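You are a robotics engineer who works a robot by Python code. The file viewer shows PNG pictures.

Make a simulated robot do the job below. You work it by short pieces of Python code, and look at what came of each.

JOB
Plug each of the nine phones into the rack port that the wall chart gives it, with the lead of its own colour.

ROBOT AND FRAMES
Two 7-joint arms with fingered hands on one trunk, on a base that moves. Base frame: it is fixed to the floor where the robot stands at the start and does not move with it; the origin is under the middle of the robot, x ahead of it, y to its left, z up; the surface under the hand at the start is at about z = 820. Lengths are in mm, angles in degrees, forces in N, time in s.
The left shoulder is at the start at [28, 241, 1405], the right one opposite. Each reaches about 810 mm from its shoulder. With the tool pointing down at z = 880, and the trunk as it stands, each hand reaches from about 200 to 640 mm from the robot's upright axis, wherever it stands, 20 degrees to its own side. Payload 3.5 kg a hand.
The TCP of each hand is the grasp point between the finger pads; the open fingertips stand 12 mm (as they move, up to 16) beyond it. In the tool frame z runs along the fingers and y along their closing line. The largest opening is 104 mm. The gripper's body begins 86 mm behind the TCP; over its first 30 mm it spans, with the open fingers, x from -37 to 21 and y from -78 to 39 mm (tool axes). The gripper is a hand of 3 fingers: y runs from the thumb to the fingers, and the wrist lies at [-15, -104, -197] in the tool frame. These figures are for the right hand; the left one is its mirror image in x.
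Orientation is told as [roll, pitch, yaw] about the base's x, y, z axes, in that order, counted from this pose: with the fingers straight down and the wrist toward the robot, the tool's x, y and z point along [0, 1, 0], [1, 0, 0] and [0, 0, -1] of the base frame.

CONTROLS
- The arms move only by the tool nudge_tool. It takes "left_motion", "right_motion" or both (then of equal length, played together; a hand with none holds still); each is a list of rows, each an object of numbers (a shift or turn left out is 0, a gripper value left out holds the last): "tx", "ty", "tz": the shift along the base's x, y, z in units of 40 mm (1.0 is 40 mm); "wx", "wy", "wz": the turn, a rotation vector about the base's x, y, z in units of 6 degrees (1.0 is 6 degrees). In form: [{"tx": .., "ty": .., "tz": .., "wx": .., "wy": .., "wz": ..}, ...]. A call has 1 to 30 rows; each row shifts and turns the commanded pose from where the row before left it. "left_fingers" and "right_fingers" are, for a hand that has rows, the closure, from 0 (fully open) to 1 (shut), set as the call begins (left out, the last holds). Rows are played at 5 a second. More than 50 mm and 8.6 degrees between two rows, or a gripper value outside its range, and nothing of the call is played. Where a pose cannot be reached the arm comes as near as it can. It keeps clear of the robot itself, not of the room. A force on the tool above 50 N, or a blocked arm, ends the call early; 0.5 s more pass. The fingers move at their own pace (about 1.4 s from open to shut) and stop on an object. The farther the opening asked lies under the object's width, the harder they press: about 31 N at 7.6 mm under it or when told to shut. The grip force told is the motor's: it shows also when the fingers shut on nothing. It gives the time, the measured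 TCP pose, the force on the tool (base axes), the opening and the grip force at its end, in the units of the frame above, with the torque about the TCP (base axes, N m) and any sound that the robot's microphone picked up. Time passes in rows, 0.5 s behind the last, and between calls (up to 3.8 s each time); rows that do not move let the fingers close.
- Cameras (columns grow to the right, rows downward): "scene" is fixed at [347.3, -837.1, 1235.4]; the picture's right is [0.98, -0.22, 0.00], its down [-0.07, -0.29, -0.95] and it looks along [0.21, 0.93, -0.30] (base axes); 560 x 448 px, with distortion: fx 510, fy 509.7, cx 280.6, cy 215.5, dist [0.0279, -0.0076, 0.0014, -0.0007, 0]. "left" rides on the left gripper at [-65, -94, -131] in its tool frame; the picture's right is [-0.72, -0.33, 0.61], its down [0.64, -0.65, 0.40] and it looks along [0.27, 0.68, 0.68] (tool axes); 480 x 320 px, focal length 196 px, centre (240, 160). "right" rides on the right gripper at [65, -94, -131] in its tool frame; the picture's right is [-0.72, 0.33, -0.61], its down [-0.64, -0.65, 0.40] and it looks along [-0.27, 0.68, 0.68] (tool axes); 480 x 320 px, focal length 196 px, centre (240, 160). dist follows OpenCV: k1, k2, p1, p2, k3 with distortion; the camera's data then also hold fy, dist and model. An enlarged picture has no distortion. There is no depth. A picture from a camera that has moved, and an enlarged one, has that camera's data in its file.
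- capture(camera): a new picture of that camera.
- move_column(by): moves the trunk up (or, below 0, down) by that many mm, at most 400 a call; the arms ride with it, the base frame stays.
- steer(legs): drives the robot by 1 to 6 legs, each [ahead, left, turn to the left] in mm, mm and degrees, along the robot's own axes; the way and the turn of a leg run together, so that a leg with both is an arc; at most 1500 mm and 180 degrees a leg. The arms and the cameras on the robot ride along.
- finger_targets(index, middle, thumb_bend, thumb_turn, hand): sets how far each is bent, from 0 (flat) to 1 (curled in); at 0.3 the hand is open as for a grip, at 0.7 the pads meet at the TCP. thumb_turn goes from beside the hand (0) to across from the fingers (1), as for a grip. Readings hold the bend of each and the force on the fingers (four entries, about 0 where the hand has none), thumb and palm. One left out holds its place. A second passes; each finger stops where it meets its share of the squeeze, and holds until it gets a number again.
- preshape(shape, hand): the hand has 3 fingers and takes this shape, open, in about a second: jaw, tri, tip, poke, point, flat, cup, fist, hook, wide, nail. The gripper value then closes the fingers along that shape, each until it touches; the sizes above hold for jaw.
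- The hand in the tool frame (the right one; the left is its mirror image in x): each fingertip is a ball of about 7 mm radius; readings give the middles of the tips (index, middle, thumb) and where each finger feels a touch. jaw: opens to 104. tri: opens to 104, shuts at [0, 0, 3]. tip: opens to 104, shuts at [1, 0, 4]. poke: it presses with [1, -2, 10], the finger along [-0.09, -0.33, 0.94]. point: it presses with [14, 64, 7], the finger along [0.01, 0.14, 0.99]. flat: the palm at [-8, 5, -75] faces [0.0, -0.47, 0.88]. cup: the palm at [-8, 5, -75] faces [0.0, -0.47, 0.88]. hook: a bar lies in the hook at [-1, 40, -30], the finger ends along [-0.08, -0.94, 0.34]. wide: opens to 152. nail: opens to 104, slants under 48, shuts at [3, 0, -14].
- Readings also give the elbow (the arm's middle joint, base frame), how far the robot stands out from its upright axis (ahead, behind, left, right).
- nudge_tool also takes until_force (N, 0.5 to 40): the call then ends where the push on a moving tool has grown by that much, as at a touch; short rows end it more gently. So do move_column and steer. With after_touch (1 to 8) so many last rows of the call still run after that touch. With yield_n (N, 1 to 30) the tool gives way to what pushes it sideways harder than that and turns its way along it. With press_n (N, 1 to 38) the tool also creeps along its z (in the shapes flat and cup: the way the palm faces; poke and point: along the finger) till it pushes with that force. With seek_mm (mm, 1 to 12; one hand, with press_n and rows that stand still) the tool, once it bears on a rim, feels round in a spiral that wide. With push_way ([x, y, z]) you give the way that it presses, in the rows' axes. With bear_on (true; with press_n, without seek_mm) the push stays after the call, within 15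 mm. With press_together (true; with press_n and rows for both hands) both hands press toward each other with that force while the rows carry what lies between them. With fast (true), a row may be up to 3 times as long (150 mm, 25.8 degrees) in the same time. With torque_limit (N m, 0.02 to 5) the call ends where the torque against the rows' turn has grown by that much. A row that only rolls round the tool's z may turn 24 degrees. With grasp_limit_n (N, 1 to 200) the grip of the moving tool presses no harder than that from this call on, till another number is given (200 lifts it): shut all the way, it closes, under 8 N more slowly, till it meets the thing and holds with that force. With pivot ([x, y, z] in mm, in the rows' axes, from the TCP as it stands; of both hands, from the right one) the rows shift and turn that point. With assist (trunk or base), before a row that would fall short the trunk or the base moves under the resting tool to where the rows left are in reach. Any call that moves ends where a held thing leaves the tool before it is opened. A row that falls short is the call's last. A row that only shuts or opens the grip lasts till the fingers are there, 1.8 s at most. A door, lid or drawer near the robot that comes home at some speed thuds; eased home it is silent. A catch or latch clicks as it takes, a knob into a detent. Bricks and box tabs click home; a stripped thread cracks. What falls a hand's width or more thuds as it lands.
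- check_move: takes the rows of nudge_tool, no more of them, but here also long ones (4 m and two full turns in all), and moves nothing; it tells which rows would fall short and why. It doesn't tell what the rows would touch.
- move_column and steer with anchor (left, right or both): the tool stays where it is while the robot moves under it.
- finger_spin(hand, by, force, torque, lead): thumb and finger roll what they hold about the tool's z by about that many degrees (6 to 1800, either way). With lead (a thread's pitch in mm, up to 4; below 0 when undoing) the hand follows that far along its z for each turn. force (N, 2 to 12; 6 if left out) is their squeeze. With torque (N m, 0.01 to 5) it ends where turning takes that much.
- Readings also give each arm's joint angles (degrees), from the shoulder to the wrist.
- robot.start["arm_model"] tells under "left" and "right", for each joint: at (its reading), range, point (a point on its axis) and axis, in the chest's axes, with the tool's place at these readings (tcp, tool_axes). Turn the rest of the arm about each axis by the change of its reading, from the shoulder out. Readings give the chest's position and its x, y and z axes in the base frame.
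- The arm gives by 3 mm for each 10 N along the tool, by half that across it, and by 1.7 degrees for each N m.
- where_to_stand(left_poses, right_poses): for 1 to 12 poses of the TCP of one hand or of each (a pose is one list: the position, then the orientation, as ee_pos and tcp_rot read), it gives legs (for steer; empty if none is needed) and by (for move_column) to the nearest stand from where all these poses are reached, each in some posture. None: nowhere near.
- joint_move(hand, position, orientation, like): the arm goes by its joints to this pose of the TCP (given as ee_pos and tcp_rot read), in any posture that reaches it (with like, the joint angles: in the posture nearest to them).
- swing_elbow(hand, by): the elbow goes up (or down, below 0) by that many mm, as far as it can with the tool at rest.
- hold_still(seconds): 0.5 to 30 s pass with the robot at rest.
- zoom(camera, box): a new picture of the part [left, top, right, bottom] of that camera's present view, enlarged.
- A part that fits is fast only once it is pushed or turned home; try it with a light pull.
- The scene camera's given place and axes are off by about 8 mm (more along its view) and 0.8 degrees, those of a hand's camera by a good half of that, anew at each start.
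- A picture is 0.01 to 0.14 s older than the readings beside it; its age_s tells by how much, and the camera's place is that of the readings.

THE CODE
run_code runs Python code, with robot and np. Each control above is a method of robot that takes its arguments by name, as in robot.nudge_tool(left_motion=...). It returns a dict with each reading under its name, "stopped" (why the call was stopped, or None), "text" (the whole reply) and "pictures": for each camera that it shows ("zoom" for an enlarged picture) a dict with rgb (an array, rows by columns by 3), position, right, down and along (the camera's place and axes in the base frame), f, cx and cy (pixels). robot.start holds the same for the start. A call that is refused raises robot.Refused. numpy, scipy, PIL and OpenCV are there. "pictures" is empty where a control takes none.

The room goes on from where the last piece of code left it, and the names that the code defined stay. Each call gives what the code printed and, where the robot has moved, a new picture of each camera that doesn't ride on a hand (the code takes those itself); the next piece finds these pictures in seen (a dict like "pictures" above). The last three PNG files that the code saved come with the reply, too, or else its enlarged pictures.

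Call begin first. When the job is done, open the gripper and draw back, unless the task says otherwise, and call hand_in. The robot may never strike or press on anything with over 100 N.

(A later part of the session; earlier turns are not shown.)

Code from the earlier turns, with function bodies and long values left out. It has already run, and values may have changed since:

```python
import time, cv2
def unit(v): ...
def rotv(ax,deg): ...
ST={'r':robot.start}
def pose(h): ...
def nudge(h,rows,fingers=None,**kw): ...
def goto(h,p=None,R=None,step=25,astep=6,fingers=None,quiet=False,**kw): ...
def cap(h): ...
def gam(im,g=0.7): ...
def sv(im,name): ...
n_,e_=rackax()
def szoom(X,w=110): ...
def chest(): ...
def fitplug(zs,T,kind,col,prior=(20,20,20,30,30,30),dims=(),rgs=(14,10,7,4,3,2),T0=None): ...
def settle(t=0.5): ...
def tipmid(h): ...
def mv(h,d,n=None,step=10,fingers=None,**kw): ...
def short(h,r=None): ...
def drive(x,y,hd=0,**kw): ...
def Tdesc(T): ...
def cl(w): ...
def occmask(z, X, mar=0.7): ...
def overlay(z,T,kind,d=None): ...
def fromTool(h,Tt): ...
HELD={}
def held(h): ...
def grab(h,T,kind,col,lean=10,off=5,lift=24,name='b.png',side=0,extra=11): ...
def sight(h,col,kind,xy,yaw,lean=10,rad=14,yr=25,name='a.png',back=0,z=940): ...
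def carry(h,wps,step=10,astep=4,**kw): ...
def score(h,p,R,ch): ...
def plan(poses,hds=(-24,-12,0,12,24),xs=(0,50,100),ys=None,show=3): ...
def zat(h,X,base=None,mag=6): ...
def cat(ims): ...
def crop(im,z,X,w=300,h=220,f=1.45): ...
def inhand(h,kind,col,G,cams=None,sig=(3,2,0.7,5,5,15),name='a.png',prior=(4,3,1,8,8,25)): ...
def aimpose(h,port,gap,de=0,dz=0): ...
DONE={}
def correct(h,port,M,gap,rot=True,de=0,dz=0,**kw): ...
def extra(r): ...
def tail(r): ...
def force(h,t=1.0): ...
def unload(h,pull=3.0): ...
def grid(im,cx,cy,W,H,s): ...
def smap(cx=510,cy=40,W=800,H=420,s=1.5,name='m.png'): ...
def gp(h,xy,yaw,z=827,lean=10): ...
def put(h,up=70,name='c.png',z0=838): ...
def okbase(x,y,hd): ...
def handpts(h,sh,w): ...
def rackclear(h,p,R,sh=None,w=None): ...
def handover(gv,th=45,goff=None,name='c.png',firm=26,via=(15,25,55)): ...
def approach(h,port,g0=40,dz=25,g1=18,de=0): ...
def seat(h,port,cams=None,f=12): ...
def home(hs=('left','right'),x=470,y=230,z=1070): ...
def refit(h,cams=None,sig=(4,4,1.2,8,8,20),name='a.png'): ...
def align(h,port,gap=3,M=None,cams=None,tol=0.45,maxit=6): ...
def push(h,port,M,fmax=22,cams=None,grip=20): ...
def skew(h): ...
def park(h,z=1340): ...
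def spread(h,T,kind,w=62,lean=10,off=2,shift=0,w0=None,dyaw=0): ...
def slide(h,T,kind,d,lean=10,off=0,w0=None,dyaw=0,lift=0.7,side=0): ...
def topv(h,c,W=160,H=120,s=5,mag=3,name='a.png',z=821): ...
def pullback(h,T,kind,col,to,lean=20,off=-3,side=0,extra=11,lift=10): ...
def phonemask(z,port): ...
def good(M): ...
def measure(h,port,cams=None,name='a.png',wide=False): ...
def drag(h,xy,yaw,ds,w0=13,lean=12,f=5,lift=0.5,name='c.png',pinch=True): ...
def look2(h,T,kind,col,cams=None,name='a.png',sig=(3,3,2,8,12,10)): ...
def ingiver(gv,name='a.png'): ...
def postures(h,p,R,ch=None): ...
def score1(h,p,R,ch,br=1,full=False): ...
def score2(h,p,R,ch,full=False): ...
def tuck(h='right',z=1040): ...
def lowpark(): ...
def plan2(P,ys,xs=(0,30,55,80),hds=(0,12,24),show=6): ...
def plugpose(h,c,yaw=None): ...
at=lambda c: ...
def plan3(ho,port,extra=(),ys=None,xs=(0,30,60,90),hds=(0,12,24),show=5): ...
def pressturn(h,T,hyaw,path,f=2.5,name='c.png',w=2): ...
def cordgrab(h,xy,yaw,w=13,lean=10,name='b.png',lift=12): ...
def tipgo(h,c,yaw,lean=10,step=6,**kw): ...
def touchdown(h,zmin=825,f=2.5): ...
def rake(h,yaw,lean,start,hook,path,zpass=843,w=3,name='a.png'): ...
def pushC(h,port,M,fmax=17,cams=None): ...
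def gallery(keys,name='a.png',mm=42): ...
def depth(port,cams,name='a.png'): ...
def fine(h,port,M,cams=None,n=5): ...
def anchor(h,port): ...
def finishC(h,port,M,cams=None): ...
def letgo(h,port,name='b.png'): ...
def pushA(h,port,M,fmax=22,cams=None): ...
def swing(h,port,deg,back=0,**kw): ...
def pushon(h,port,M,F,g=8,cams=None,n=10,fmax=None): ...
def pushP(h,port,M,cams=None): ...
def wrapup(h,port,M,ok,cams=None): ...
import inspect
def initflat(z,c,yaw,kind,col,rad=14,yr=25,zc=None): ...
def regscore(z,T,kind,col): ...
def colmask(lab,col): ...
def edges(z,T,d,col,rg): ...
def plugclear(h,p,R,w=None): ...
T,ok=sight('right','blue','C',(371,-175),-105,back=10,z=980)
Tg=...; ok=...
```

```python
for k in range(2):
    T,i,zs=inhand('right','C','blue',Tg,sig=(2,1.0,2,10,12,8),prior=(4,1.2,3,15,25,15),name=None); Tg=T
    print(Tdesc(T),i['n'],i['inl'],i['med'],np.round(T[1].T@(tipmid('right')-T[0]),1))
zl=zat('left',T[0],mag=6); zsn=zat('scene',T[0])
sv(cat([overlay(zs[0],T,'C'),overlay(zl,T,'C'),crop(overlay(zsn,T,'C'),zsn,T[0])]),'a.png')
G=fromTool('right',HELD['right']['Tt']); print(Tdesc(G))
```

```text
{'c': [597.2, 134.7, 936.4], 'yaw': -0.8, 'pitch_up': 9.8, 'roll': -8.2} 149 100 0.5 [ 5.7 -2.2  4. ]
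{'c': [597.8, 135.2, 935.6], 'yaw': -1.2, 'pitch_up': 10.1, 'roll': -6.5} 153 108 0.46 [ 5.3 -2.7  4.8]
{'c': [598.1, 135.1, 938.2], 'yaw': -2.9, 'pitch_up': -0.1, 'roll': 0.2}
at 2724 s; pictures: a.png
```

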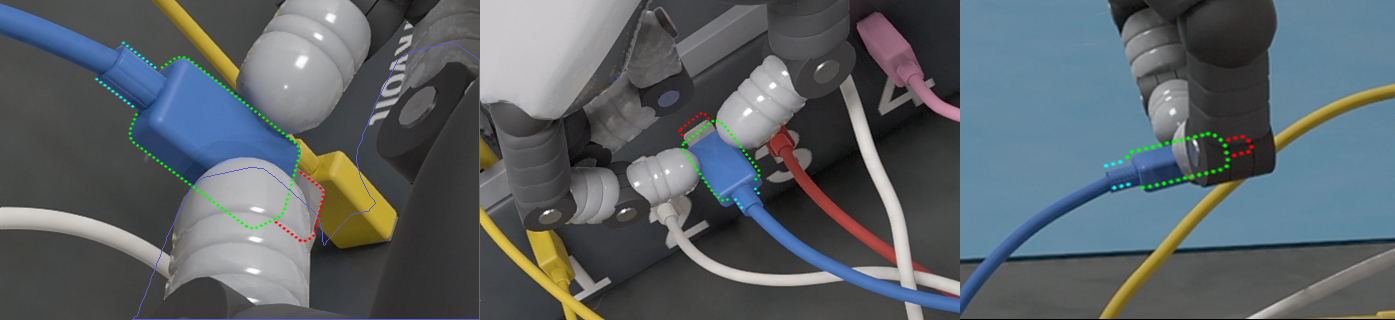

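```python
z=occmask(zat('right',Tg[0]+Tg[1][:,0]*4),Tg[0]); res=[]
for dd in (0,2,4):
    for pp in (0,-6):
        for rr in (0,8):
            T0=(Tg[0]+unit(Tg[0]-z['position'])*dd,Tg[1]@rotv([0,1,0],pp)@rotv([1,0,0],rr))
            T,d,i=fitplug([z],T0,'C','blue',prior=(8,4,8,25,25,25),rgs=(8,6,4,3,2,2)); res.append((i['inl'],i['med'],T))
            print(dd,pp,rr,Tdesc(T),i['n'],i['inl'],i['med'],np.round(T[1].T@(tipmid('right')-T[0]),1))
T=max(res,key=lambda r:r[0]-30*r[1])[2]
sv(cat([overlay(z,T,'C'),overlay(zl,T,'C'),crop(overlay(zsn,T,'C'),zsn,T[0])]),'a.png')
```

```text
0 0 0 {'c': [599.3, 136.9, 933.5], 'yaw': -1.8, 'pitch_up': 11.4, 'roll': 0.2} 143 125 0.27 [ 4.4 -3.8  7.4]
0 0 8 {'c': [599.4, 136.9, 933.4], 'yaw': -1.8, 'pitch_up': 11.5, 'roll': 0.5} 145 127 0.28 [ 4.3 -3.8  7.5]
0 -6 0 {'c': [599.3, 136.9, 933.5], 'yaw': -1.8, 'pitch_up': 11.5, 'roll': 0.2} 143 125 0.26 [ 4.4 -3.8  7.4]
0 -6 8 {'c': [599.4, 137.0, 933.4], 'yaw': -1.8, 'pitch_up': 11.5, 'roll': 0.6} 144 125 0.25 [ 4.3 -3.8  7.5]
2 0 0 {'c': [599.4, 137.0, 933.4], 'yaw': -1.9, 'pitch_up': 11.6, 'roll': 0.6} 141 124 0.28 [ 4.3 -3.8  7.5]
2 0 8 {'c': [599.5, 137.0, 933.3], 'yaw': -1.9, 'pitch_up': 11.6, 'roll': 1.0} 143 126 0.26 [ 4.3 -3.9  7.7]
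2 -6 0 {'c': [599.4, 137.0, 933.3], 'yaw': -1.9, 'pitch_up': 11.6, 'roll': 0.6} 142 124 0.28 [ 4.3 -3.9  7.6]
2 -6 8 {'c': [599.5, 137.0, 933.3], 'yaw': -1.9, 'pitch_up': 11.6, 'roll': 0.8} 143 125 0.25 [ 4.3 -3.9  7.6]
4 0 0 {'c': [599.5, 137.1, 933.3], 'yaw': -1.9, 'pitch_up': 11.7, 'roll': 0.9} 142 124 0.28 [ 4.3 -3.9  7.7]
4 0 8 {'c': [599.5, 137.1, 933.2], 'yaw': -1.9, 'pitch_up': 11.7, 'roll': 1.1} 141 123 0.25 [ 4.3 -3.9  7.7]
4 -6 0 {'c': [599.5, 137.1, 933.3], 'yaw': -1.9, 'pitch_up': 11.7, 'roll': 0.9} 141 125 0.29 [ 4.3 -3.9  7.7]
4 -6 8 {'c': [599.5, 137.1, 933.2], 'yaw': -1.9, 'pitch_up': 11.7, 'roll': 1.1} 142 123 0.28 [ 4.3 -3.9  7.7]
at 2724 s; pictures: a.png
```

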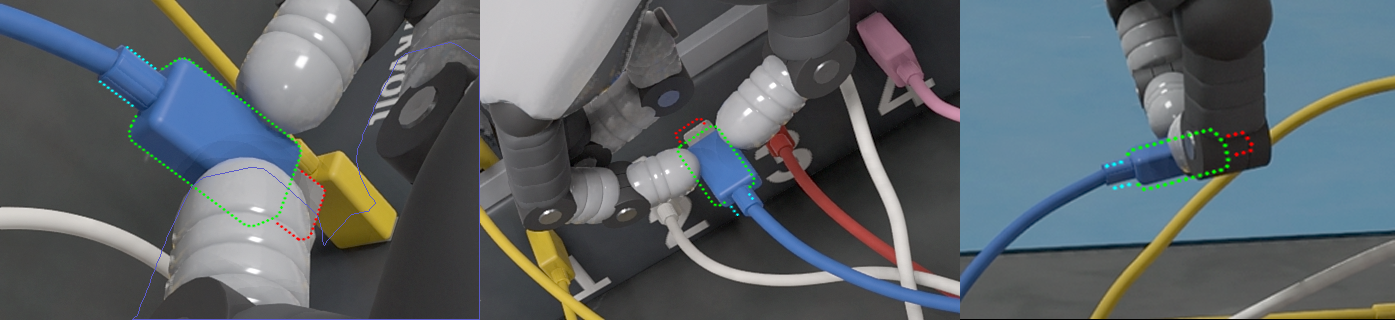

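```python
src=inspect.getsource(handover).replace("via=(15,25,55)):","via=(15,25,55),Tfix=None):").replace("; im0=overlay(zs[0],T,kind)","; T=Tfix if Tfix is not None else T; im0=overlay(zs[0],T,kind)")
exec(src.replace('def handover(','def handover2('))
Tf=(np.array([597.8,135.0,935.6]),T[1])
handover2('right',goff=5.2,Tfix=Tf)
```

```text
in giver {'c': [597.8, 135.0, 935.6], 'yaw': -1.8, 'pitch_up': 11.5, 'roll': 0.5} 148 98 0.49 pinch at [ 5.4 -1.9  5. ]
approach error [-0.5  1.1  0.8] None
in receiver {'c': [597.4, 134.1, 930.9], 'yaw': 3.0, 'pitch_up': 18.8, 'roll': 0.1} 70 66 0.27 pinch at [-4.1  3.1  1.2] grip 23.9
at 2743 s; pictures: scene, c.png
```

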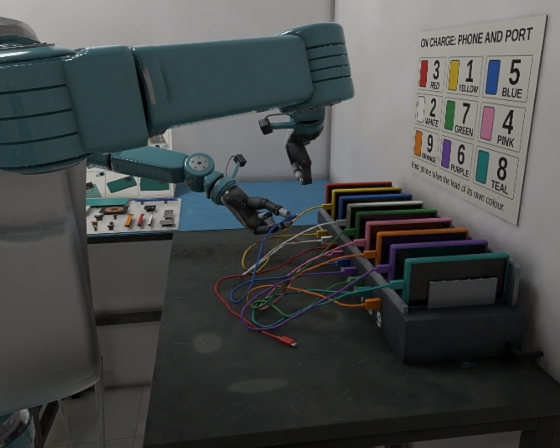

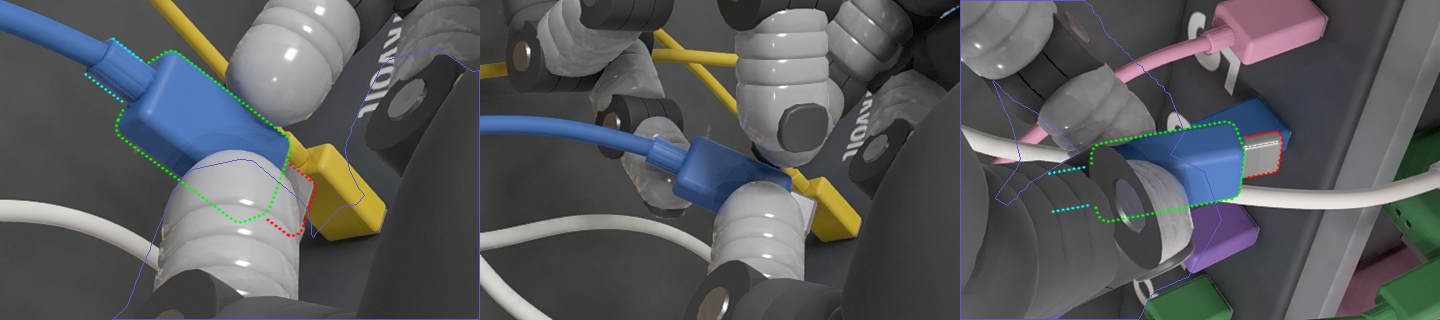

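```python
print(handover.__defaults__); handover2.__defaults__=handover.__defaults__+(None,)
nudge('left',[{}]*4,1.0,grasp_limit_n=8); short('left')
p=pose('right')[0]; goto('right',[p[0]-20,p[1]-60,1050],None,step=30,quiet=True); park('right')
G=fromTool('left',HELD['left']['Tt'])
T2,i,zs=inhand('left','C','blue',G,cams=['left','scene'],sig=(2,2,0.5,5,7,10),prior=(4,3,1,8,10,25)); print(Tdesc(T2),i,np.round(T2[1].T@(tipmid('left')-T2[0]),1))
p,R=pose('left')
for t in ST['r']['left_touch']:
    if t: print(np.round(T2[1].T@(p+R@np.array(t)-T2[0]),1))
```

```text
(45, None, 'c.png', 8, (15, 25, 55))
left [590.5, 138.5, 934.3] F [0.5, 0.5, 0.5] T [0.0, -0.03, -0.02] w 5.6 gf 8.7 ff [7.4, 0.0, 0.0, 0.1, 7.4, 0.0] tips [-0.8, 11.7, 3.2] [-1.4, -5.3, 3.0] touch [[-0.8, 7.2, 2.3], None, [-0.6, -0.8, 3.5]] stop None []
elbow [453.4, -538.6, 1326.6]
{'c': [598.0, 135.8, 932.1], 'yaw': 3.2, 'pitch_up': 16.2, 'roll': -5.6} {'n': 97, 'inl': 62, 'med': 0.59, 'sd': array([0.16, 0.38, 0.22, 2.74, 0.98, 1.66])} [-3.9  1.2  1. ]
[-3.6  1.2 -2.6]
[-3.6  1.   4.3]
at 2747 s; pictures: scene, a.png
```

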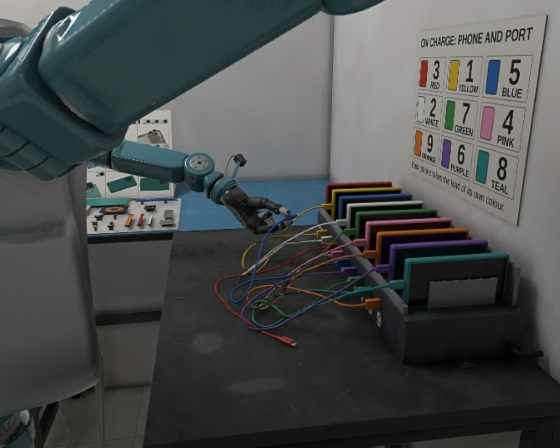

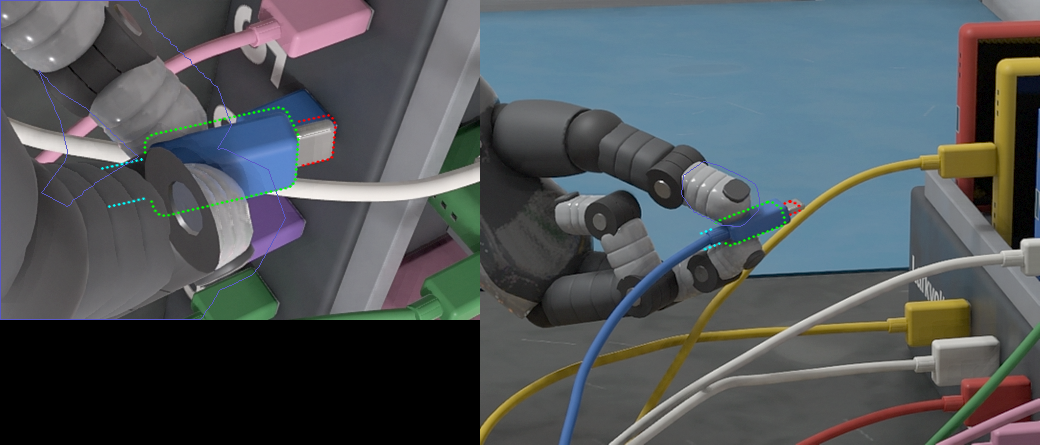

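```python
print(plugclear('left',*aimpose('left','Cblue',-6.5)),plugclear('left',*aimpose('left','Cblue',-6.5),w=19))
approach('left','Cblue',g0=50,dz=5,g1=20); M=measure('left','Cblue',wide=True)
```

```text
{'Cyellow': (32.4, 27.7), 'Cwhite': (21.2, 23.3)} {'Cyellow': (29.1, 27.7), 'Cwhite': (16.4, 18.7)}
clear 3.8 [80.8, 5.0, -89.4, 71.1, 23.1, -89.5, 152.2] True
{'gap': 17.3, 'right': -2.1, 'up': 1.3, 'yaw': 5.8, 'pitch': 4.4, 'roll': -1.1} 126 114 0.23 pinch [-5.3  4.3  0.2] [([-1.1, -1.2, -1.3], ['Cblue'])]
at 2753 s; pictures: scene, a.png
```

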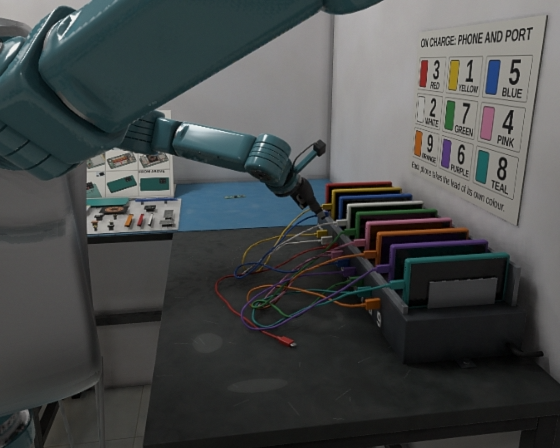

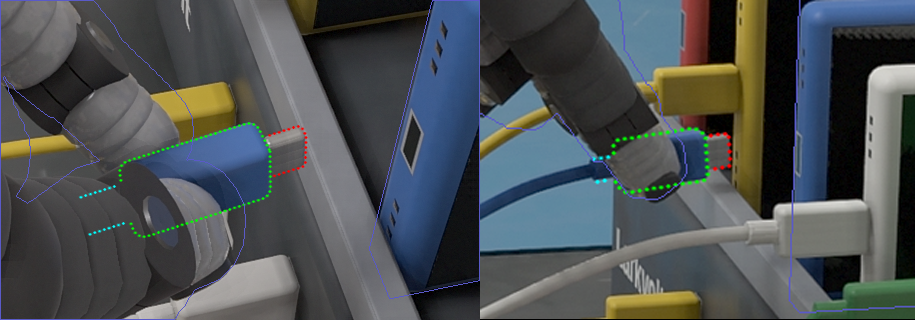

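```python
M,ok=align('left','Cblue',M=M,tol=0.6,maxit=4); settle(0.5); M=measure('left','Cblue',wide=True); M,ok=fine('left','Cblue',M); print(ok)
p,R=pose('left'); print(rackclear('left',p+n_*(M['gap']+6.5),R),skew('left'),ST['r']['left_joint angles']); short('left')
```

```text
{'gap': 4.8, 'right': 1.6, 'up': 1.3, 'yaw': 0.6, 'pitch': -0.2, 'roll': 0.1} 140 130 0.27 pinch [-5.8  3.7 -1.7] [([-0.5, -1.2, -1.0], ['Cblue'])]
{'gap': 3.4, 'right': 0.6, 'up': 0.1, 'yaw': 0.8, 'pitch': 0.3, 'roll': 1.0} 138 104 0.39 pinch [-5.1  2.7 -1.1] [([-0.5, -1.2, -1.0], [])]
{'gap': 1.7, 'right': -1.4, 'up': -1.2, 'yaw': 0.7, 'pitch': 0.4, 'roll': -0.3} 131 121 0.32 pinch [-6.1  3.9 -0.6] [([-1.0, -1.9, -1.6], ['Cblue'])]
{'gap': 3.1, 'right': -0.2, 'up': 0.0, 'yaw': 1.3, 'pitch': 0.3, 'roll': -0.3} 142 119 0.3 pinch [-6.4  4.3 -0.5] [([-1.3, -1.7, -1.6], ['Cblue'])]
{'gap': 3.0, 'right': -0.3, 'up': 0.1, 'yaw': 1.2, 'pitch': 0.7, 'roll': -0.2} 143 120 0.25 pinch [-6.4  4.5 -0.5] [([-1.3, -1.7, -1.6], ['Cblue'])]
True
9.7 [ 0.   3.1 -0.1] [82.1, 3.8, -89.1, 66.4, 25.7, -84.6, 143.2]
left [675.1, 139.9, 934.2] F [1.1, -0.9, -0.1] T [-0.05, -0.01, 0.0] w 4.1 gf 8.6 ff [6.4, 0.0, 0.0, 0.0, 6.5, 0.1] tips [-0.8, 11.7, 3.2] [-0.8, -5.5, 3.3] touch [[-1.3, 6.5, 3.7], None, [-1.3, 0.5, 2.8]] stop None []
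at 2759 s; pictures: scene, a.png
```

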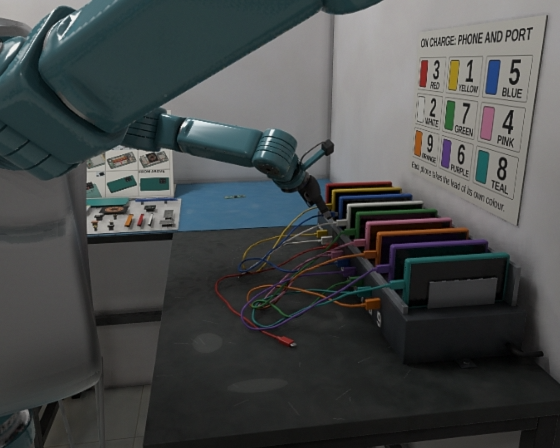

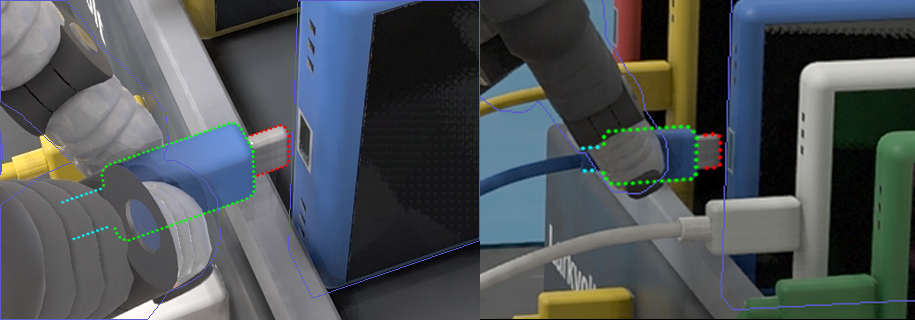

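```python
r=mv('left',n_*(M['gap']+3.2)+e_*0.15,step=1); F=force('left',0.5); M=measure('left','Cblue',wide=True); print(np.round(F,1)); short('left')
```

```text
{'gap': -0.9, 'right': -0.0, 'up': 0.6, 'yaw': -1.5, 'pitch': 1.0, 'roll': 0.9} 103 86 0.38 pinch [-5.1  4.3  0.9] [([-1.0, -1.3, -1.2], ['Cblue'])]
[-3.8 -0.6  0.1]
left [681.0, 139.3, 934.6] F [-3.7, 0.9, 0.1] T [0.02, 0.01, 0.02] w 4.1 gf 8.1 ff [6.8, 0.0, 0.0, 0.0, 6.8, 0.0] tips [-0.8, 11.7, 3.2] [-0.2, -5.8, 2.4] touch [[-0.5, 6.1, 3.4], None, [-0.6, 0.6, 2.8]] stop None []
at 2761 s; pictures: scene, a.png
```

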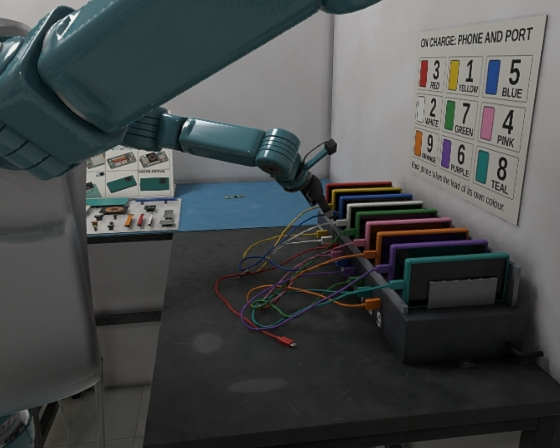

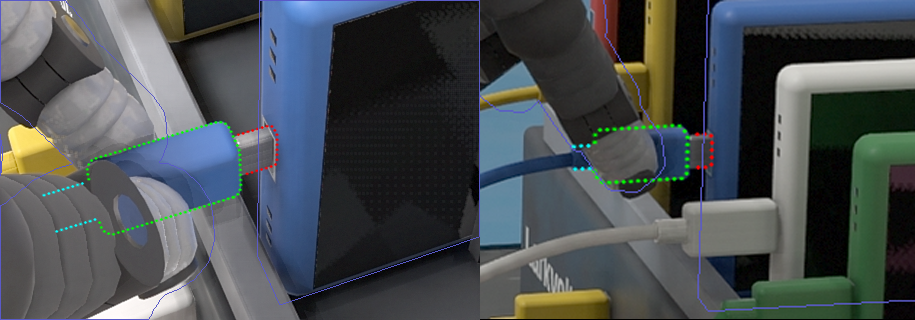

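```python
M,ok=pushon('left','Cblue',M,F); print(ok)
```

```text
{'gap': -1.4, 'right': 0.1, 'up': 0.7, 'yaw': -2.3, 'pitch': 1.0, 'roll': 0.7} 106 89 0.2 pinch [-6.3  5.4  0.2] [([-0.8, -1.8, -1.4], ['Cblue'])]
{'gap': -2.0, 'right': 0.1, 'up': 0.3, 'yaw': -3.3, 'pitch': 3.3, 'roll': 0.9} 101 82 0.37 pinch [-5.2  4.5 -0.2] [([-0.2, -2.3, -1.6], ['Cblue'])]
{'gap': -2.5, 'right': 0.1, 'up': 0.5, 'yaw': -2.6, 'pitch': 1.5, 'roll': 0.2} 94 75 0.41 pinch [-3.9  4.4 -0.6] [([0.1, -1.3, -0.8], ['Cblue'])]
{'gap': -2.6, 'right': 0.6, 'up': 0.9, 'yaw': -1.8, 'pitch': -1.4, 'roll': -1.5} 82 65 0.41 pinch [-2.1  3.7 -0.2] [([-1.2, -1.1, -1.0], ['Cblue'])]
{'gap': -3.2, 'right': 0.5, 'up': 0.8, 'yaw': -1.0, 'pitch': -4.1, 'roll': -2.1} 65 54 0.49 pinch [-0.2  4.2 -0.2] [([-0.9, -0.4, -0.5], ['Cblue'])]
{'gap': -3.0, 'right': 2.5, 'up': 0.6, 'yaw': -1.4, 'pitch': -5.8, 'roll': -2.5} 46 33 0.46 pinch [ 1.3  3.2 -0.2] [([-0.9, -0.4, -0.5], [])]
forces [[-4.9, 0.0, 0.1, 8, [-0.6, 2.9, 0.8]], [-7.3, 0.6, 0.8, 8, [-0.6, 2.9, 0.8]], [-7.1, 0.8, 0.3, 8, [-0.6, 2.9, 0.8]], [-8.0, 0.6, 0.7, 8, [-0.6, 2.9, 0.8]], [-9.7, 0.1, 1.0, 11, [-0.8, 3.4, 0.5]], [-10.0, 0.5, 1.7, 11, [-0.8, 3.4, 0.5]], [-8.0, -0.7, 0.8, 11, [-0.7, 3.4, -0.2], 'heard: snap']] snap True
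seat [-9.7  0.5  0.2]
{'gap': -6.8, 'right': 1.7, 'up': 0.6, 'yaw': 0.2, 'pitch': -5.1, 'roll': -2.1} 25 21 0.24 pinch [ 0.7  2.1 -0.7] [([-0.9, -0.4, -0.5], [])]
True
at 2779 s; pictures: scene, a.png
```

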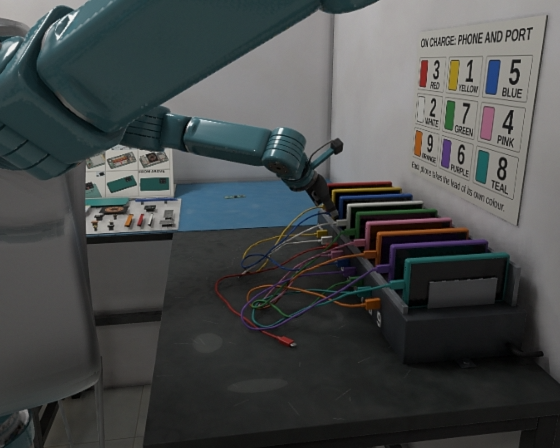

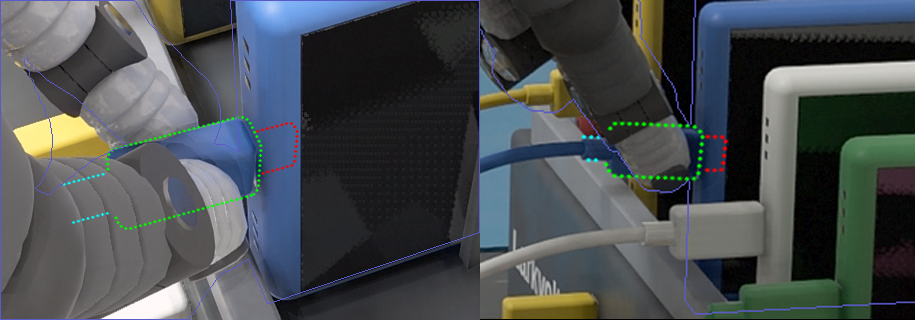

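```python
if wrapup('left','Cblue',M,ok):
    home(('left',)); smap()
print(len(DONE))
```

```text
light pull [-0.   0.8  0.3]
left [690.6, 138.6, 933.8] F [0.2, 0.4, -0.2] T [0.02, 0.01, -0.03] w 19.0 gf 0.1 ff [0.0, 0.0, 0.1, 0.1, 0.0, 0.0] tips [1.2, 16.2, 4.1] [-0.7, -16.5, 3.6] touch None stop None []
left [649.3, 139.6, 1014.8] F [0.1, -0.2, 0.0] T [0.04, -0.02, 0.01] w 19.0 gf 0.0 ff [0.1, 0.0, 0.0, 0.1, 0.1, 0.1] tips [1.2, 16.2, 4.1] [-0.7, -16.5, 3.6] touch None stop None []
17
at 2790 s; pictures: scene, b.png, m.png
```

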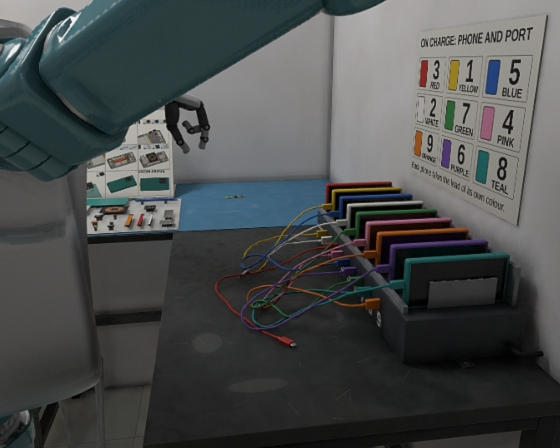

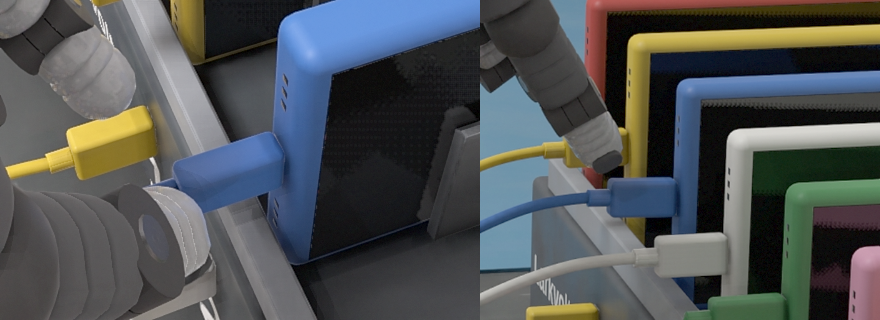

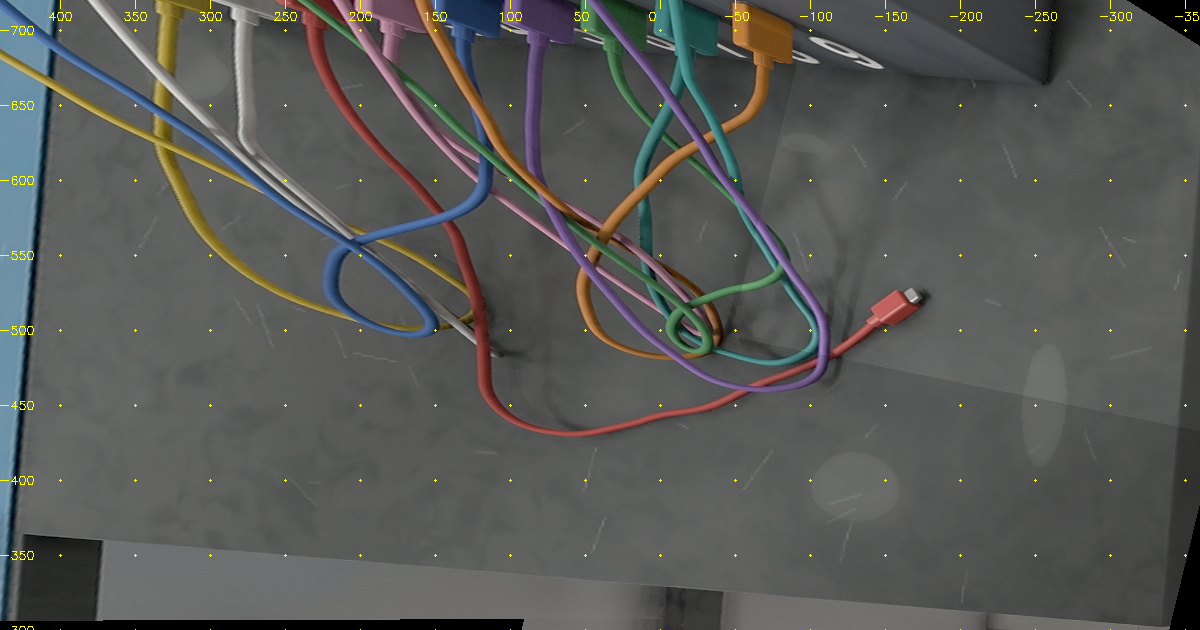

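```python
st1=plan([gp('right',(515,-157),-57),gp('right',(500,-150),-57,z=980),gp('right',(400,-170),-90,z=860),gp('right',(400,-100),-70,z=960),gp('right',(450,40),-25,z=990)],hds=(0,12,24),xs=(-50,-20,0,30,60),show=8)
st2=plan3((595,235,-3),'Cred')
```

```text
(np.float64(24.1), -50, -75, 0, [50.0, 43.0, 29.0, 26.0, 29.0])
(np.float64(22.9), -50, -175, 12, [51.0, 39.0, 26.0, 30.0, 27.0])
(np.float64(22.6), -50, -100, 0, [46.0, 45.0, 29.0, 29.0, 24.0])
(np.float64(22.3), -20, -100, 0, [49.0, 37.0, 26.0, 24.0, 26.0])
(np.float64(22.3), -50, -150, 12, [51.0, 36.0, 26.0, 25.0, 32.0])
(np.float64(20.8), -50, -50, 0, [54.0, 41.0, 26.0, 23.0, 34.0])
(np.float64(20.4), 0, -125, 0, [46.0, 35.0, 25.0, 24.0, 21.0])
(np.float64(19.6), -20, -125, 0, [45.0, 40.0, 28.0, 28.0, 21.0])
(np.float64(23.3), 90, -50, 24, [30.0, 26.0, 32.0, 62.0, 58.0])
(np.float64(22.9), 90, -75, 24, [31.0, 29.0, 26.0, 63.0, 62.0])
(np.float64(21.3), 60, -50, 24, [24.0, 30.0, 30.0, 57.0, 65.0])
(np.float64(21.1), 90, -25, 24, [27.0, 24.0, 37.0, 59.0, 54.0])
(np.float64(20.4), 60, -75, 24, [27.0, 32.0, 23.0, 58.0, 66.0])
at 2790 s; pictures: none, as the robot has not moved
```

```python
home(('right',)); print(ST['r']['right_elbow'])
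drive(-40,-150,12); print(ST['r']['right_elbow'])
T,ok=sight('right','red','C',(515,-157),-57,back=15,z=1000); print(ok,ST['r']['right_elbow'],ST['r']['right_joint angles'])
_=topv('right',(480,-100),W=220,H=160,s=4,mag=1.5,name='b.png')
```

```text
[467.2, -559.1, 1250.8]
base [ -45.101 -150.497   11.808] [-47.3, -153.3, 11.8] [526.0, 240.0, 577.0, 579.0]
[241.9, -615.0, 1255.9]
red C {'c': [514.3, -158.6, 822.5], 'yaw': -53.9, 'pitch_up': -0.6, 'roll': -0.3} 171 170 0.21
True [356.8, -449.8, 1193.5] [99.0, 31.1, -118.5, 102.5, 41.3, -52.9, 72.1]
at 2798 s; pictures: scene, a.png, b.png
```

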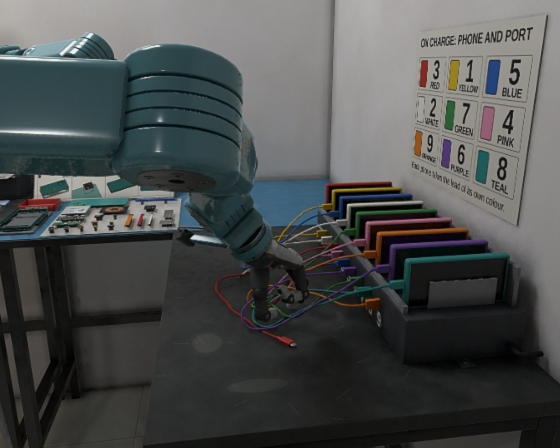

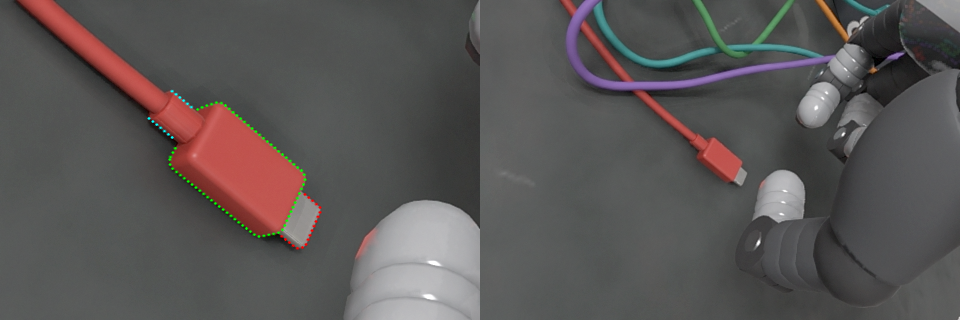

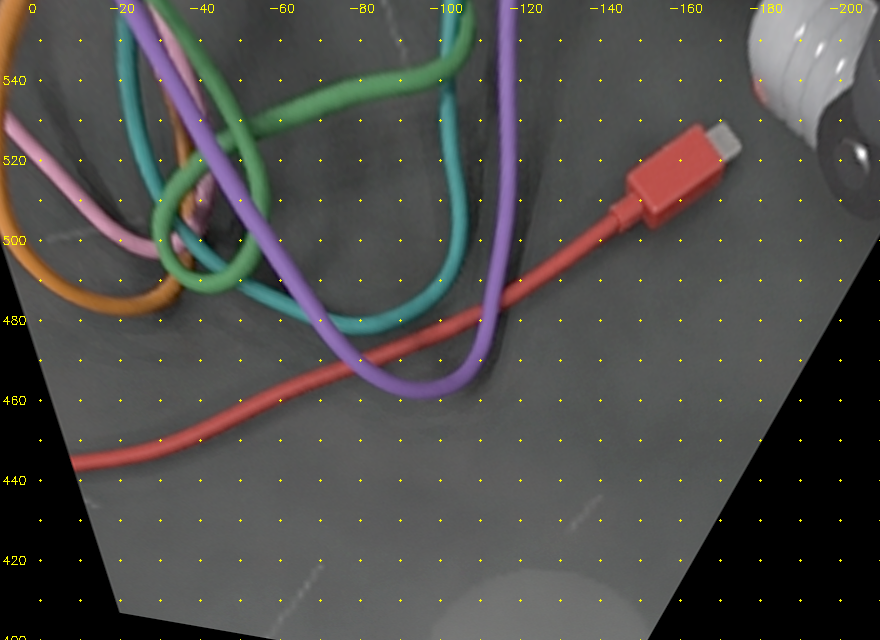

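```python
ok=grab('right',T,'C','red',off=4.5,lean=10); print(ok)
if ok:
    ok=carry('right',[(470,-170,842,-68),(405,-160,845,-85)]); print(ok)
    _=topv('right',(450,-90),W=220,H=160,s=4,mag=1.5,name='a.png')
```

```text
tips at z 827.4 [[5.5, 13.8, -7.4], None, None] w 8.3
right [518.2, -165.6, 836.9] F [0.0, 0.4, -0.3] T [-0.02, -0.05, -0.01] w 6.7 gf 5.1 ff [4.2, 0.1, 0.1, 0.1, 3.9, 0.0] tips [4.1, 9.0, -13.1] [1.5, -12.8, -14.6] touch [[3.2, 4.3, -11.9], None, [1.8, -8.6, -11.9]] stop None []
True
right [406.1, -170.3, 836.6] F [0.2, -0.5, 0.0] T [0.01, 0.02, 0.0] w 6.7 gf 5.2 ff [4.7, 0.0, 0.1, 0.1, 4.5, 0.0] tips [4.1, 9.0, -13.1] [2.7, -13.3, -15.6] touch [[2.4, 3.3, -10.6], None, [2.1, -8.2, -11.9]] stop None []
True
at 2810 s; pictures: scene, b.png, a.png
```

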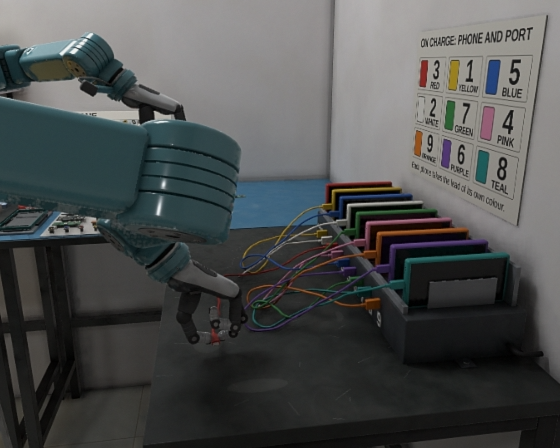

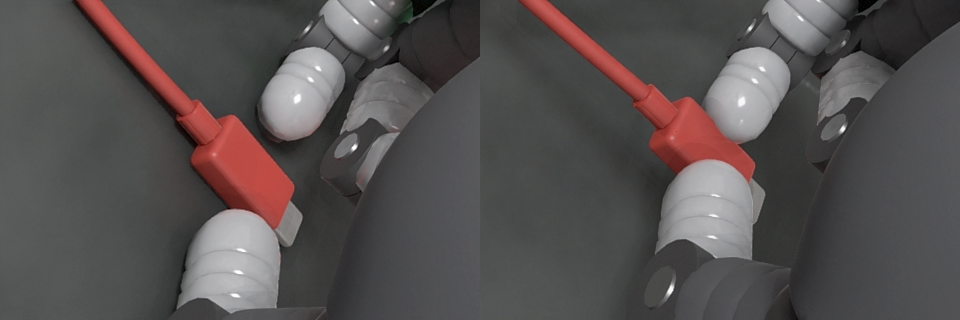

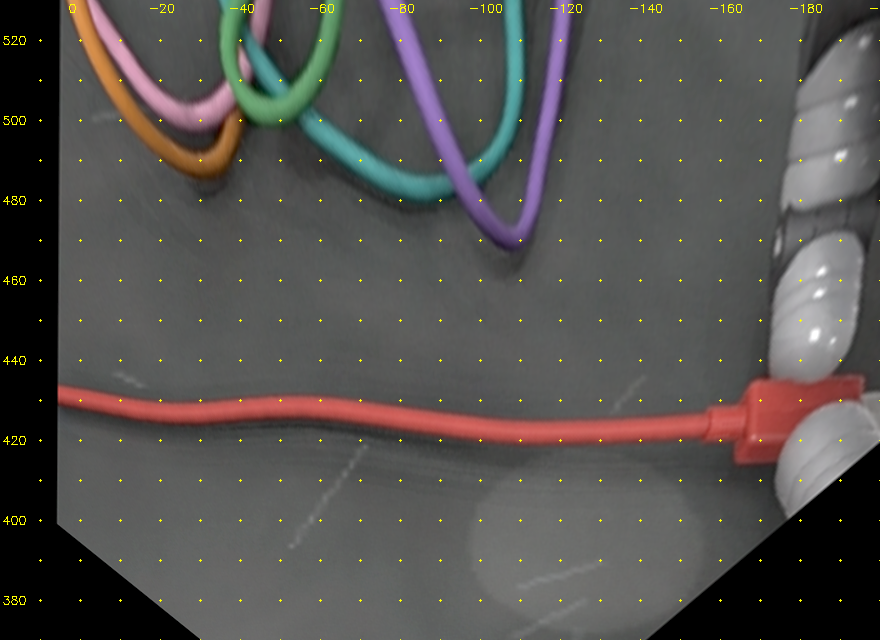

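```python
ok=carry('right',[(400,-130,920,-78),(410,-60,975,-55),(435,25,990,-22)]); print(ok)
sv(cat([gam(zat('right',tipmid('right'),mag=3)['rgb']),gam(cap('right')['rgb']),gam(cap('left')['rgb'])]),'a.png')
```

```text
right [445.6, 24.8, 981.3] F [-0.1, 0.4, -0.7] T [-0.01, -0.03, -0.01] w 6.8 gf 2.8 ff [3.2, 0.0, 0.0, 0.0, 3.2, 0.0] tips [4.1, 9.0, -13.1] [2.4, -14.3, -15.4] touch [[3.1, 4.3, -10.4], None, [3.5, -8.3, -11.2]] stop None []
True
at 2817 s; pictures: scene, a.png
```

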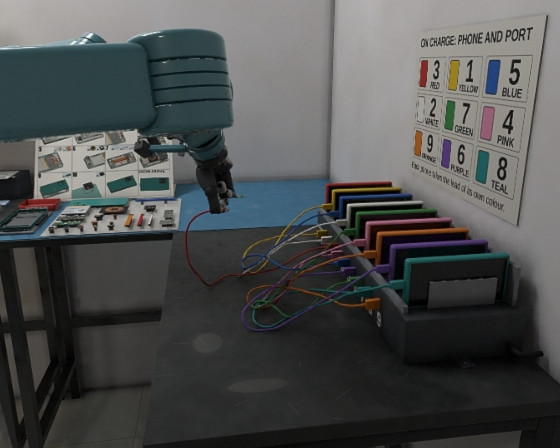

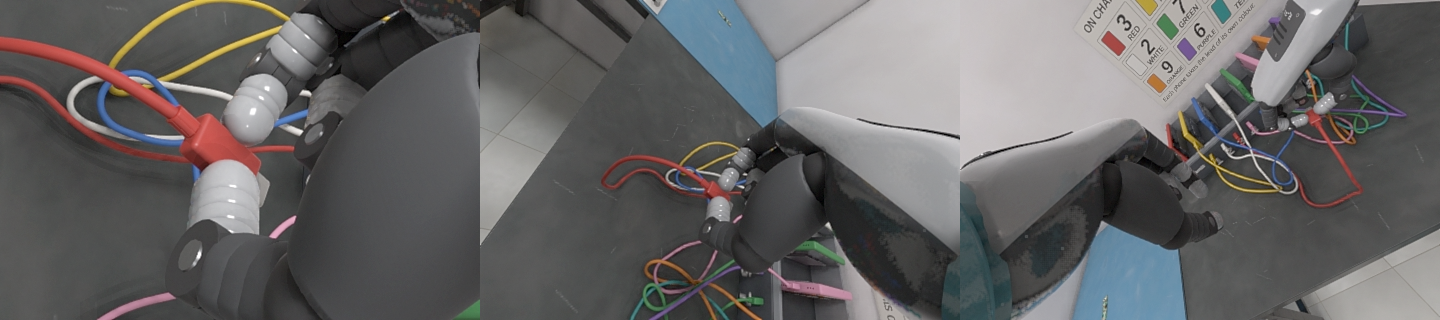

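```python
drive(88,-60,24); short('right')
ok=held('right') and carry('right',[(570,235,965,-3),(598,245,938,-3)])
if ok: Tg=ingiver('right')
```

```text
base [ 84.23  -61.112  24.185] [80.9, -59.3, 24.0] [554.0, 240.0, 577.0, 330.0]
right [526.8, 216.7, 981.1] F [-0.2, -0.1, -0.5] T [0.02, -0.01, -0.02] w 6.8 gf 2.6 ff [3.1, 0.0, 0.0, 0.0, 3.1, 0.0] tips [4.1, 9.0, -13.1] [2.4, -14.3, -15.4] touch [[2.3, 3.4, -11.4], None, [3.0, -8.2, -11.6]] stop None []
right [606.9, 245.8, 928.7] F [-0.6, -0.9, -1.1] T [0.03, 0.03, -0.02] w 6.7 gf 3.2 ff [2.9, 0.0, 0.1, 0.1, 2.7, 0.1] tips [4.1, 9.0, -13.1] [2.4, -14.3, -15.4] touch [[2.4, 4.3, -10.6], None, [2.7, -8.4, -11.8]] stop None []
in giver {'c': [600.9, 244.3, 936.3], 'yaw': 0.8, 'pitch_up': 12.1, 'roll': -8.3} 128 84 0.7 pinch at [ 1.4 -1.6  5.5]
at 2822 s; pictures: scene, a.png
```

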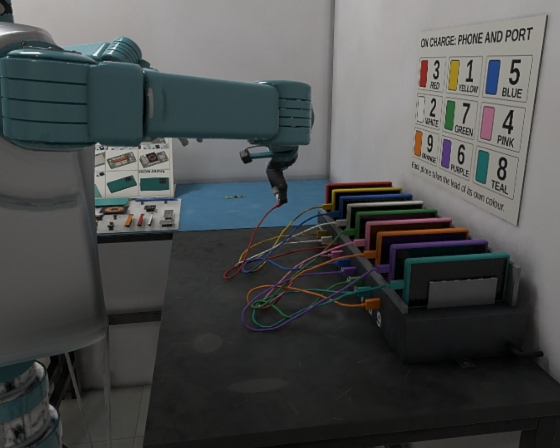

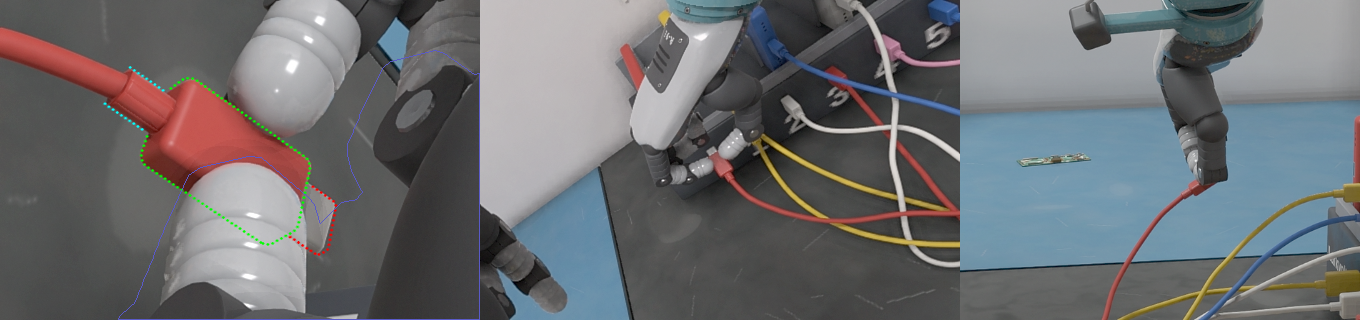

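```python
z=occmask(zat('right',Tg[0]+Tg[1][:,0]*4),Tg[0]); res=[]
zl=occmask(zat('left',Tg[0],mag=6),Tg[0]); zsn=occmask(zat('scene',Tg[0]),Tg[0])
for dd in (0,3):
    for pp in (0,-10):
        for rr in (0,8):
            T0=(Tg[0]+unit(Tg[0]-z['position'])*dd,Tg[1]@rotv([0,1,0],pp)@rotv([1,0,0],rr))
            T,d,i=fitplug([z],T0,'C','red',prior=(8,4,8,25,25,25),rgs=(8,6,4,3,2,2)); res.append((i['inl'],i['med'],T))
            print(dd,pp,rr,Tdesc(T),i['n'],i['inl'],i['med'],np.round(T[1].T@(tipmid('right')-T[0]),1))
T=max(res,key=lambda r:r[0]-30*r[1])[2]
sv(cat([overlay(z,T,'C'),overlay(zl,T,'C'),crop(overlay(zsn,T,'C'),zsn,T[0])]),'a.png')
p,R=pose('right')
for t in ST['r']['right_touch']:
    if t: print(np.round(T[1].T@(p+R@np.array(t)-T[0]),1))
```

```text
0 0 0 {'c': [600.6, 244.2, 934.9], 'yaw': -1.3, 'pitch_up': 16.2, 'roll': -9.0} 34 17 1.01 [ 2.5 -1.7  6.6]
0 0 8 {'c': [601.8, 244.2, 933.6], 'yaw': 1.3, 'pitch_up': 17.1, 'roll': -3.3} 39 35 0.35 [ 1.8 -1.2  8.3]
0 -10 0 {'c': [599.6, 244.0, 935.3], 'yaw': -8.6, 'pitch_up': 19.2, 'roll': -5.3} 28 18 0.65 [ 3.7 -0.9  5.9]
0 -10 8 {'c': [599.5, 244.1, 935.1], 'yaw': -9.0, 'pitch_up': 18.4, 'roll': 2.5} 29 20 0.74 [ 3.8 -0.1  6.2]
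3 0 0 {'c': [603.0, 245.3, 932.1], 'yaw': 0.2, 'pitch_up': 20.5, 'roll': -7.1} 41 37 0.4 [ 1.8 -3.   9.8]
3 0 8 {'c': [602.4, 245.9, 932.5], 'yaw': -3.0, 'pitch_up': 19.3, 'roll': -5.7} 35 18 0.92 [ 2.1 -3.4  9.3]
3 -10 0 {'c': [603.0, 245.1, 932.2], 'yaw': 0.8, 'pitch_up': 20.0, 'roll': -6.1} 42 39 0.37 [ 1.6 -2.6  9.8]
3 -10 8 {'c': [603.1, 245.9, 931.8], 'yaw': -1.0, 'pitch_up': 18.0, 'roll': -3.2} 35 32 0.4 [ 1.3 -3.  10.3]
[2.3 4.6 6.6]
[ 1.4 -8.2  6.8]
at 2822 s; pictures: a.png
```

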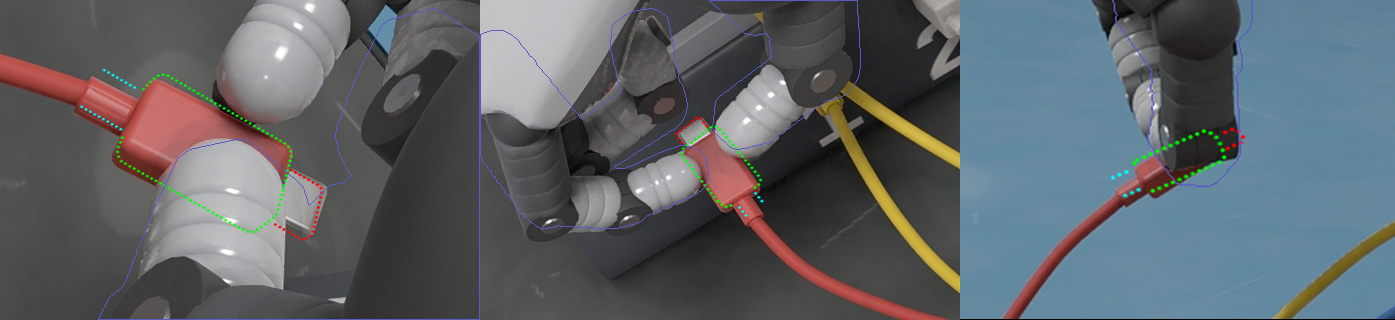

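```python
settle(1.0)
G=(np.array([600.5,244.3,934.]),T[1]@rotv([0,1,0],-8)@rotv([1,0,0],5))
T,i,zs=inhand('right','C','red',G,sig=(3,1.2,3,10,12,8),prior=(8,2,6,25,25,25),name=None)
z=zs[0]; T,d,i=fitplug([z],T,'C','red',prior=(8,2,8,25,25,25),rgs=(4,3,2,2))
print(Tdesc(T),i['n'],i['inl'],i['med'],np.round(T[1].T@(tipmid('right')-T[0]),1))
zl=occmask(zat('left',T[0],mag=6),T[0]); zsn=occmask(zat('scene',T[0]),T[0])
sv(cat([overlay(z,T,'C'),overlay(zl,T,'C'),crop(overlay(zsn,T,'C'),zsn,T[0])]),'a.png'); short('right')
```

```text
{'c': [604.4, 246.2, 929.9], 'yaw': -3.5, 'pitch_up': 31.3, 'roll': 4.0} 111 111 0.18 [ 3.9 -1.7 12.5]
right [607.1, 245.7, 928.7] F [0.0, 0.2, -0.4] T [-0.02, -0.02, 0.0] w 6.5 gf 2.9 ff [1.9, 0.0, 0.0, 0.0, 2.0, 0.0] tips [3.3, 8.4, -13.7] [3.3, -12.8, -15.4] touch [[0.0, 3.3, -8.2], None, [0.0, -7.8, -7.9]] stop None []
at 2823 s; pictures: scene, a.png
```

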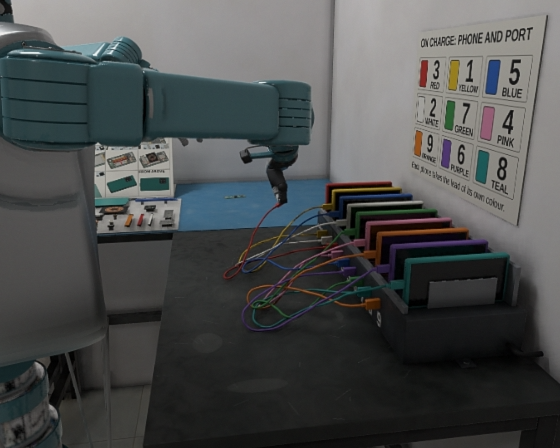

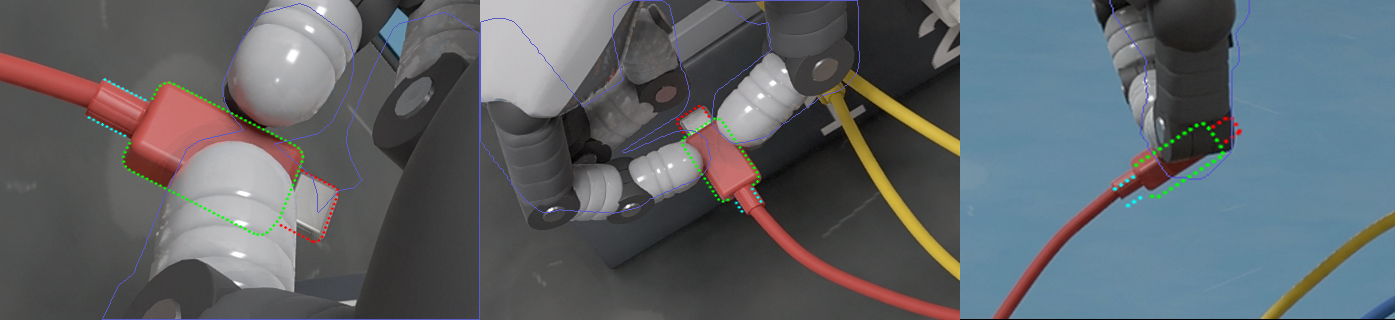

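```python
ch=chest()
for xy,yw in (((580,275),0),((560,275),0),((560,275),10),((540,280),5)): print(xy,yw,round(score(*gp('right',xy,yw),ch)))
ok=carry('right',[(575,268,895,0),(562,278,858,3)],step=7); print(ok)
sv(cat([gam(zat('right',tipmid('right'),mag=3)['rgb']),gam(zat('left',tipmid('right'),mag=3)['rgb']),cv2.resize(gam(szoom(tipmid('right'),100)['rgb'],0.6),(400,320))]),'a.png')
```

```text
(580, 275) 0 13
(560, 275) 0 16
(560, 275) 10 13
(540, 280) 5 16
right [570.2, 281.5, 847.8] F [-0.1, 0.3, 0.3] T [0.01, -0.01, 0.0] w 6.3 gf 3.2 ff [3.5, 0.1, 0.0, 0.0, 3.4, 0.0] tips [2.9, 8.7, -12.3] [2.7, -12.7, -15.8] touch [[-1.2, 4.5, -7.6], None, [-0.1, -8.5, -8.5]] stop None []
True
at 2827 s; pictures: scene, a.png
```

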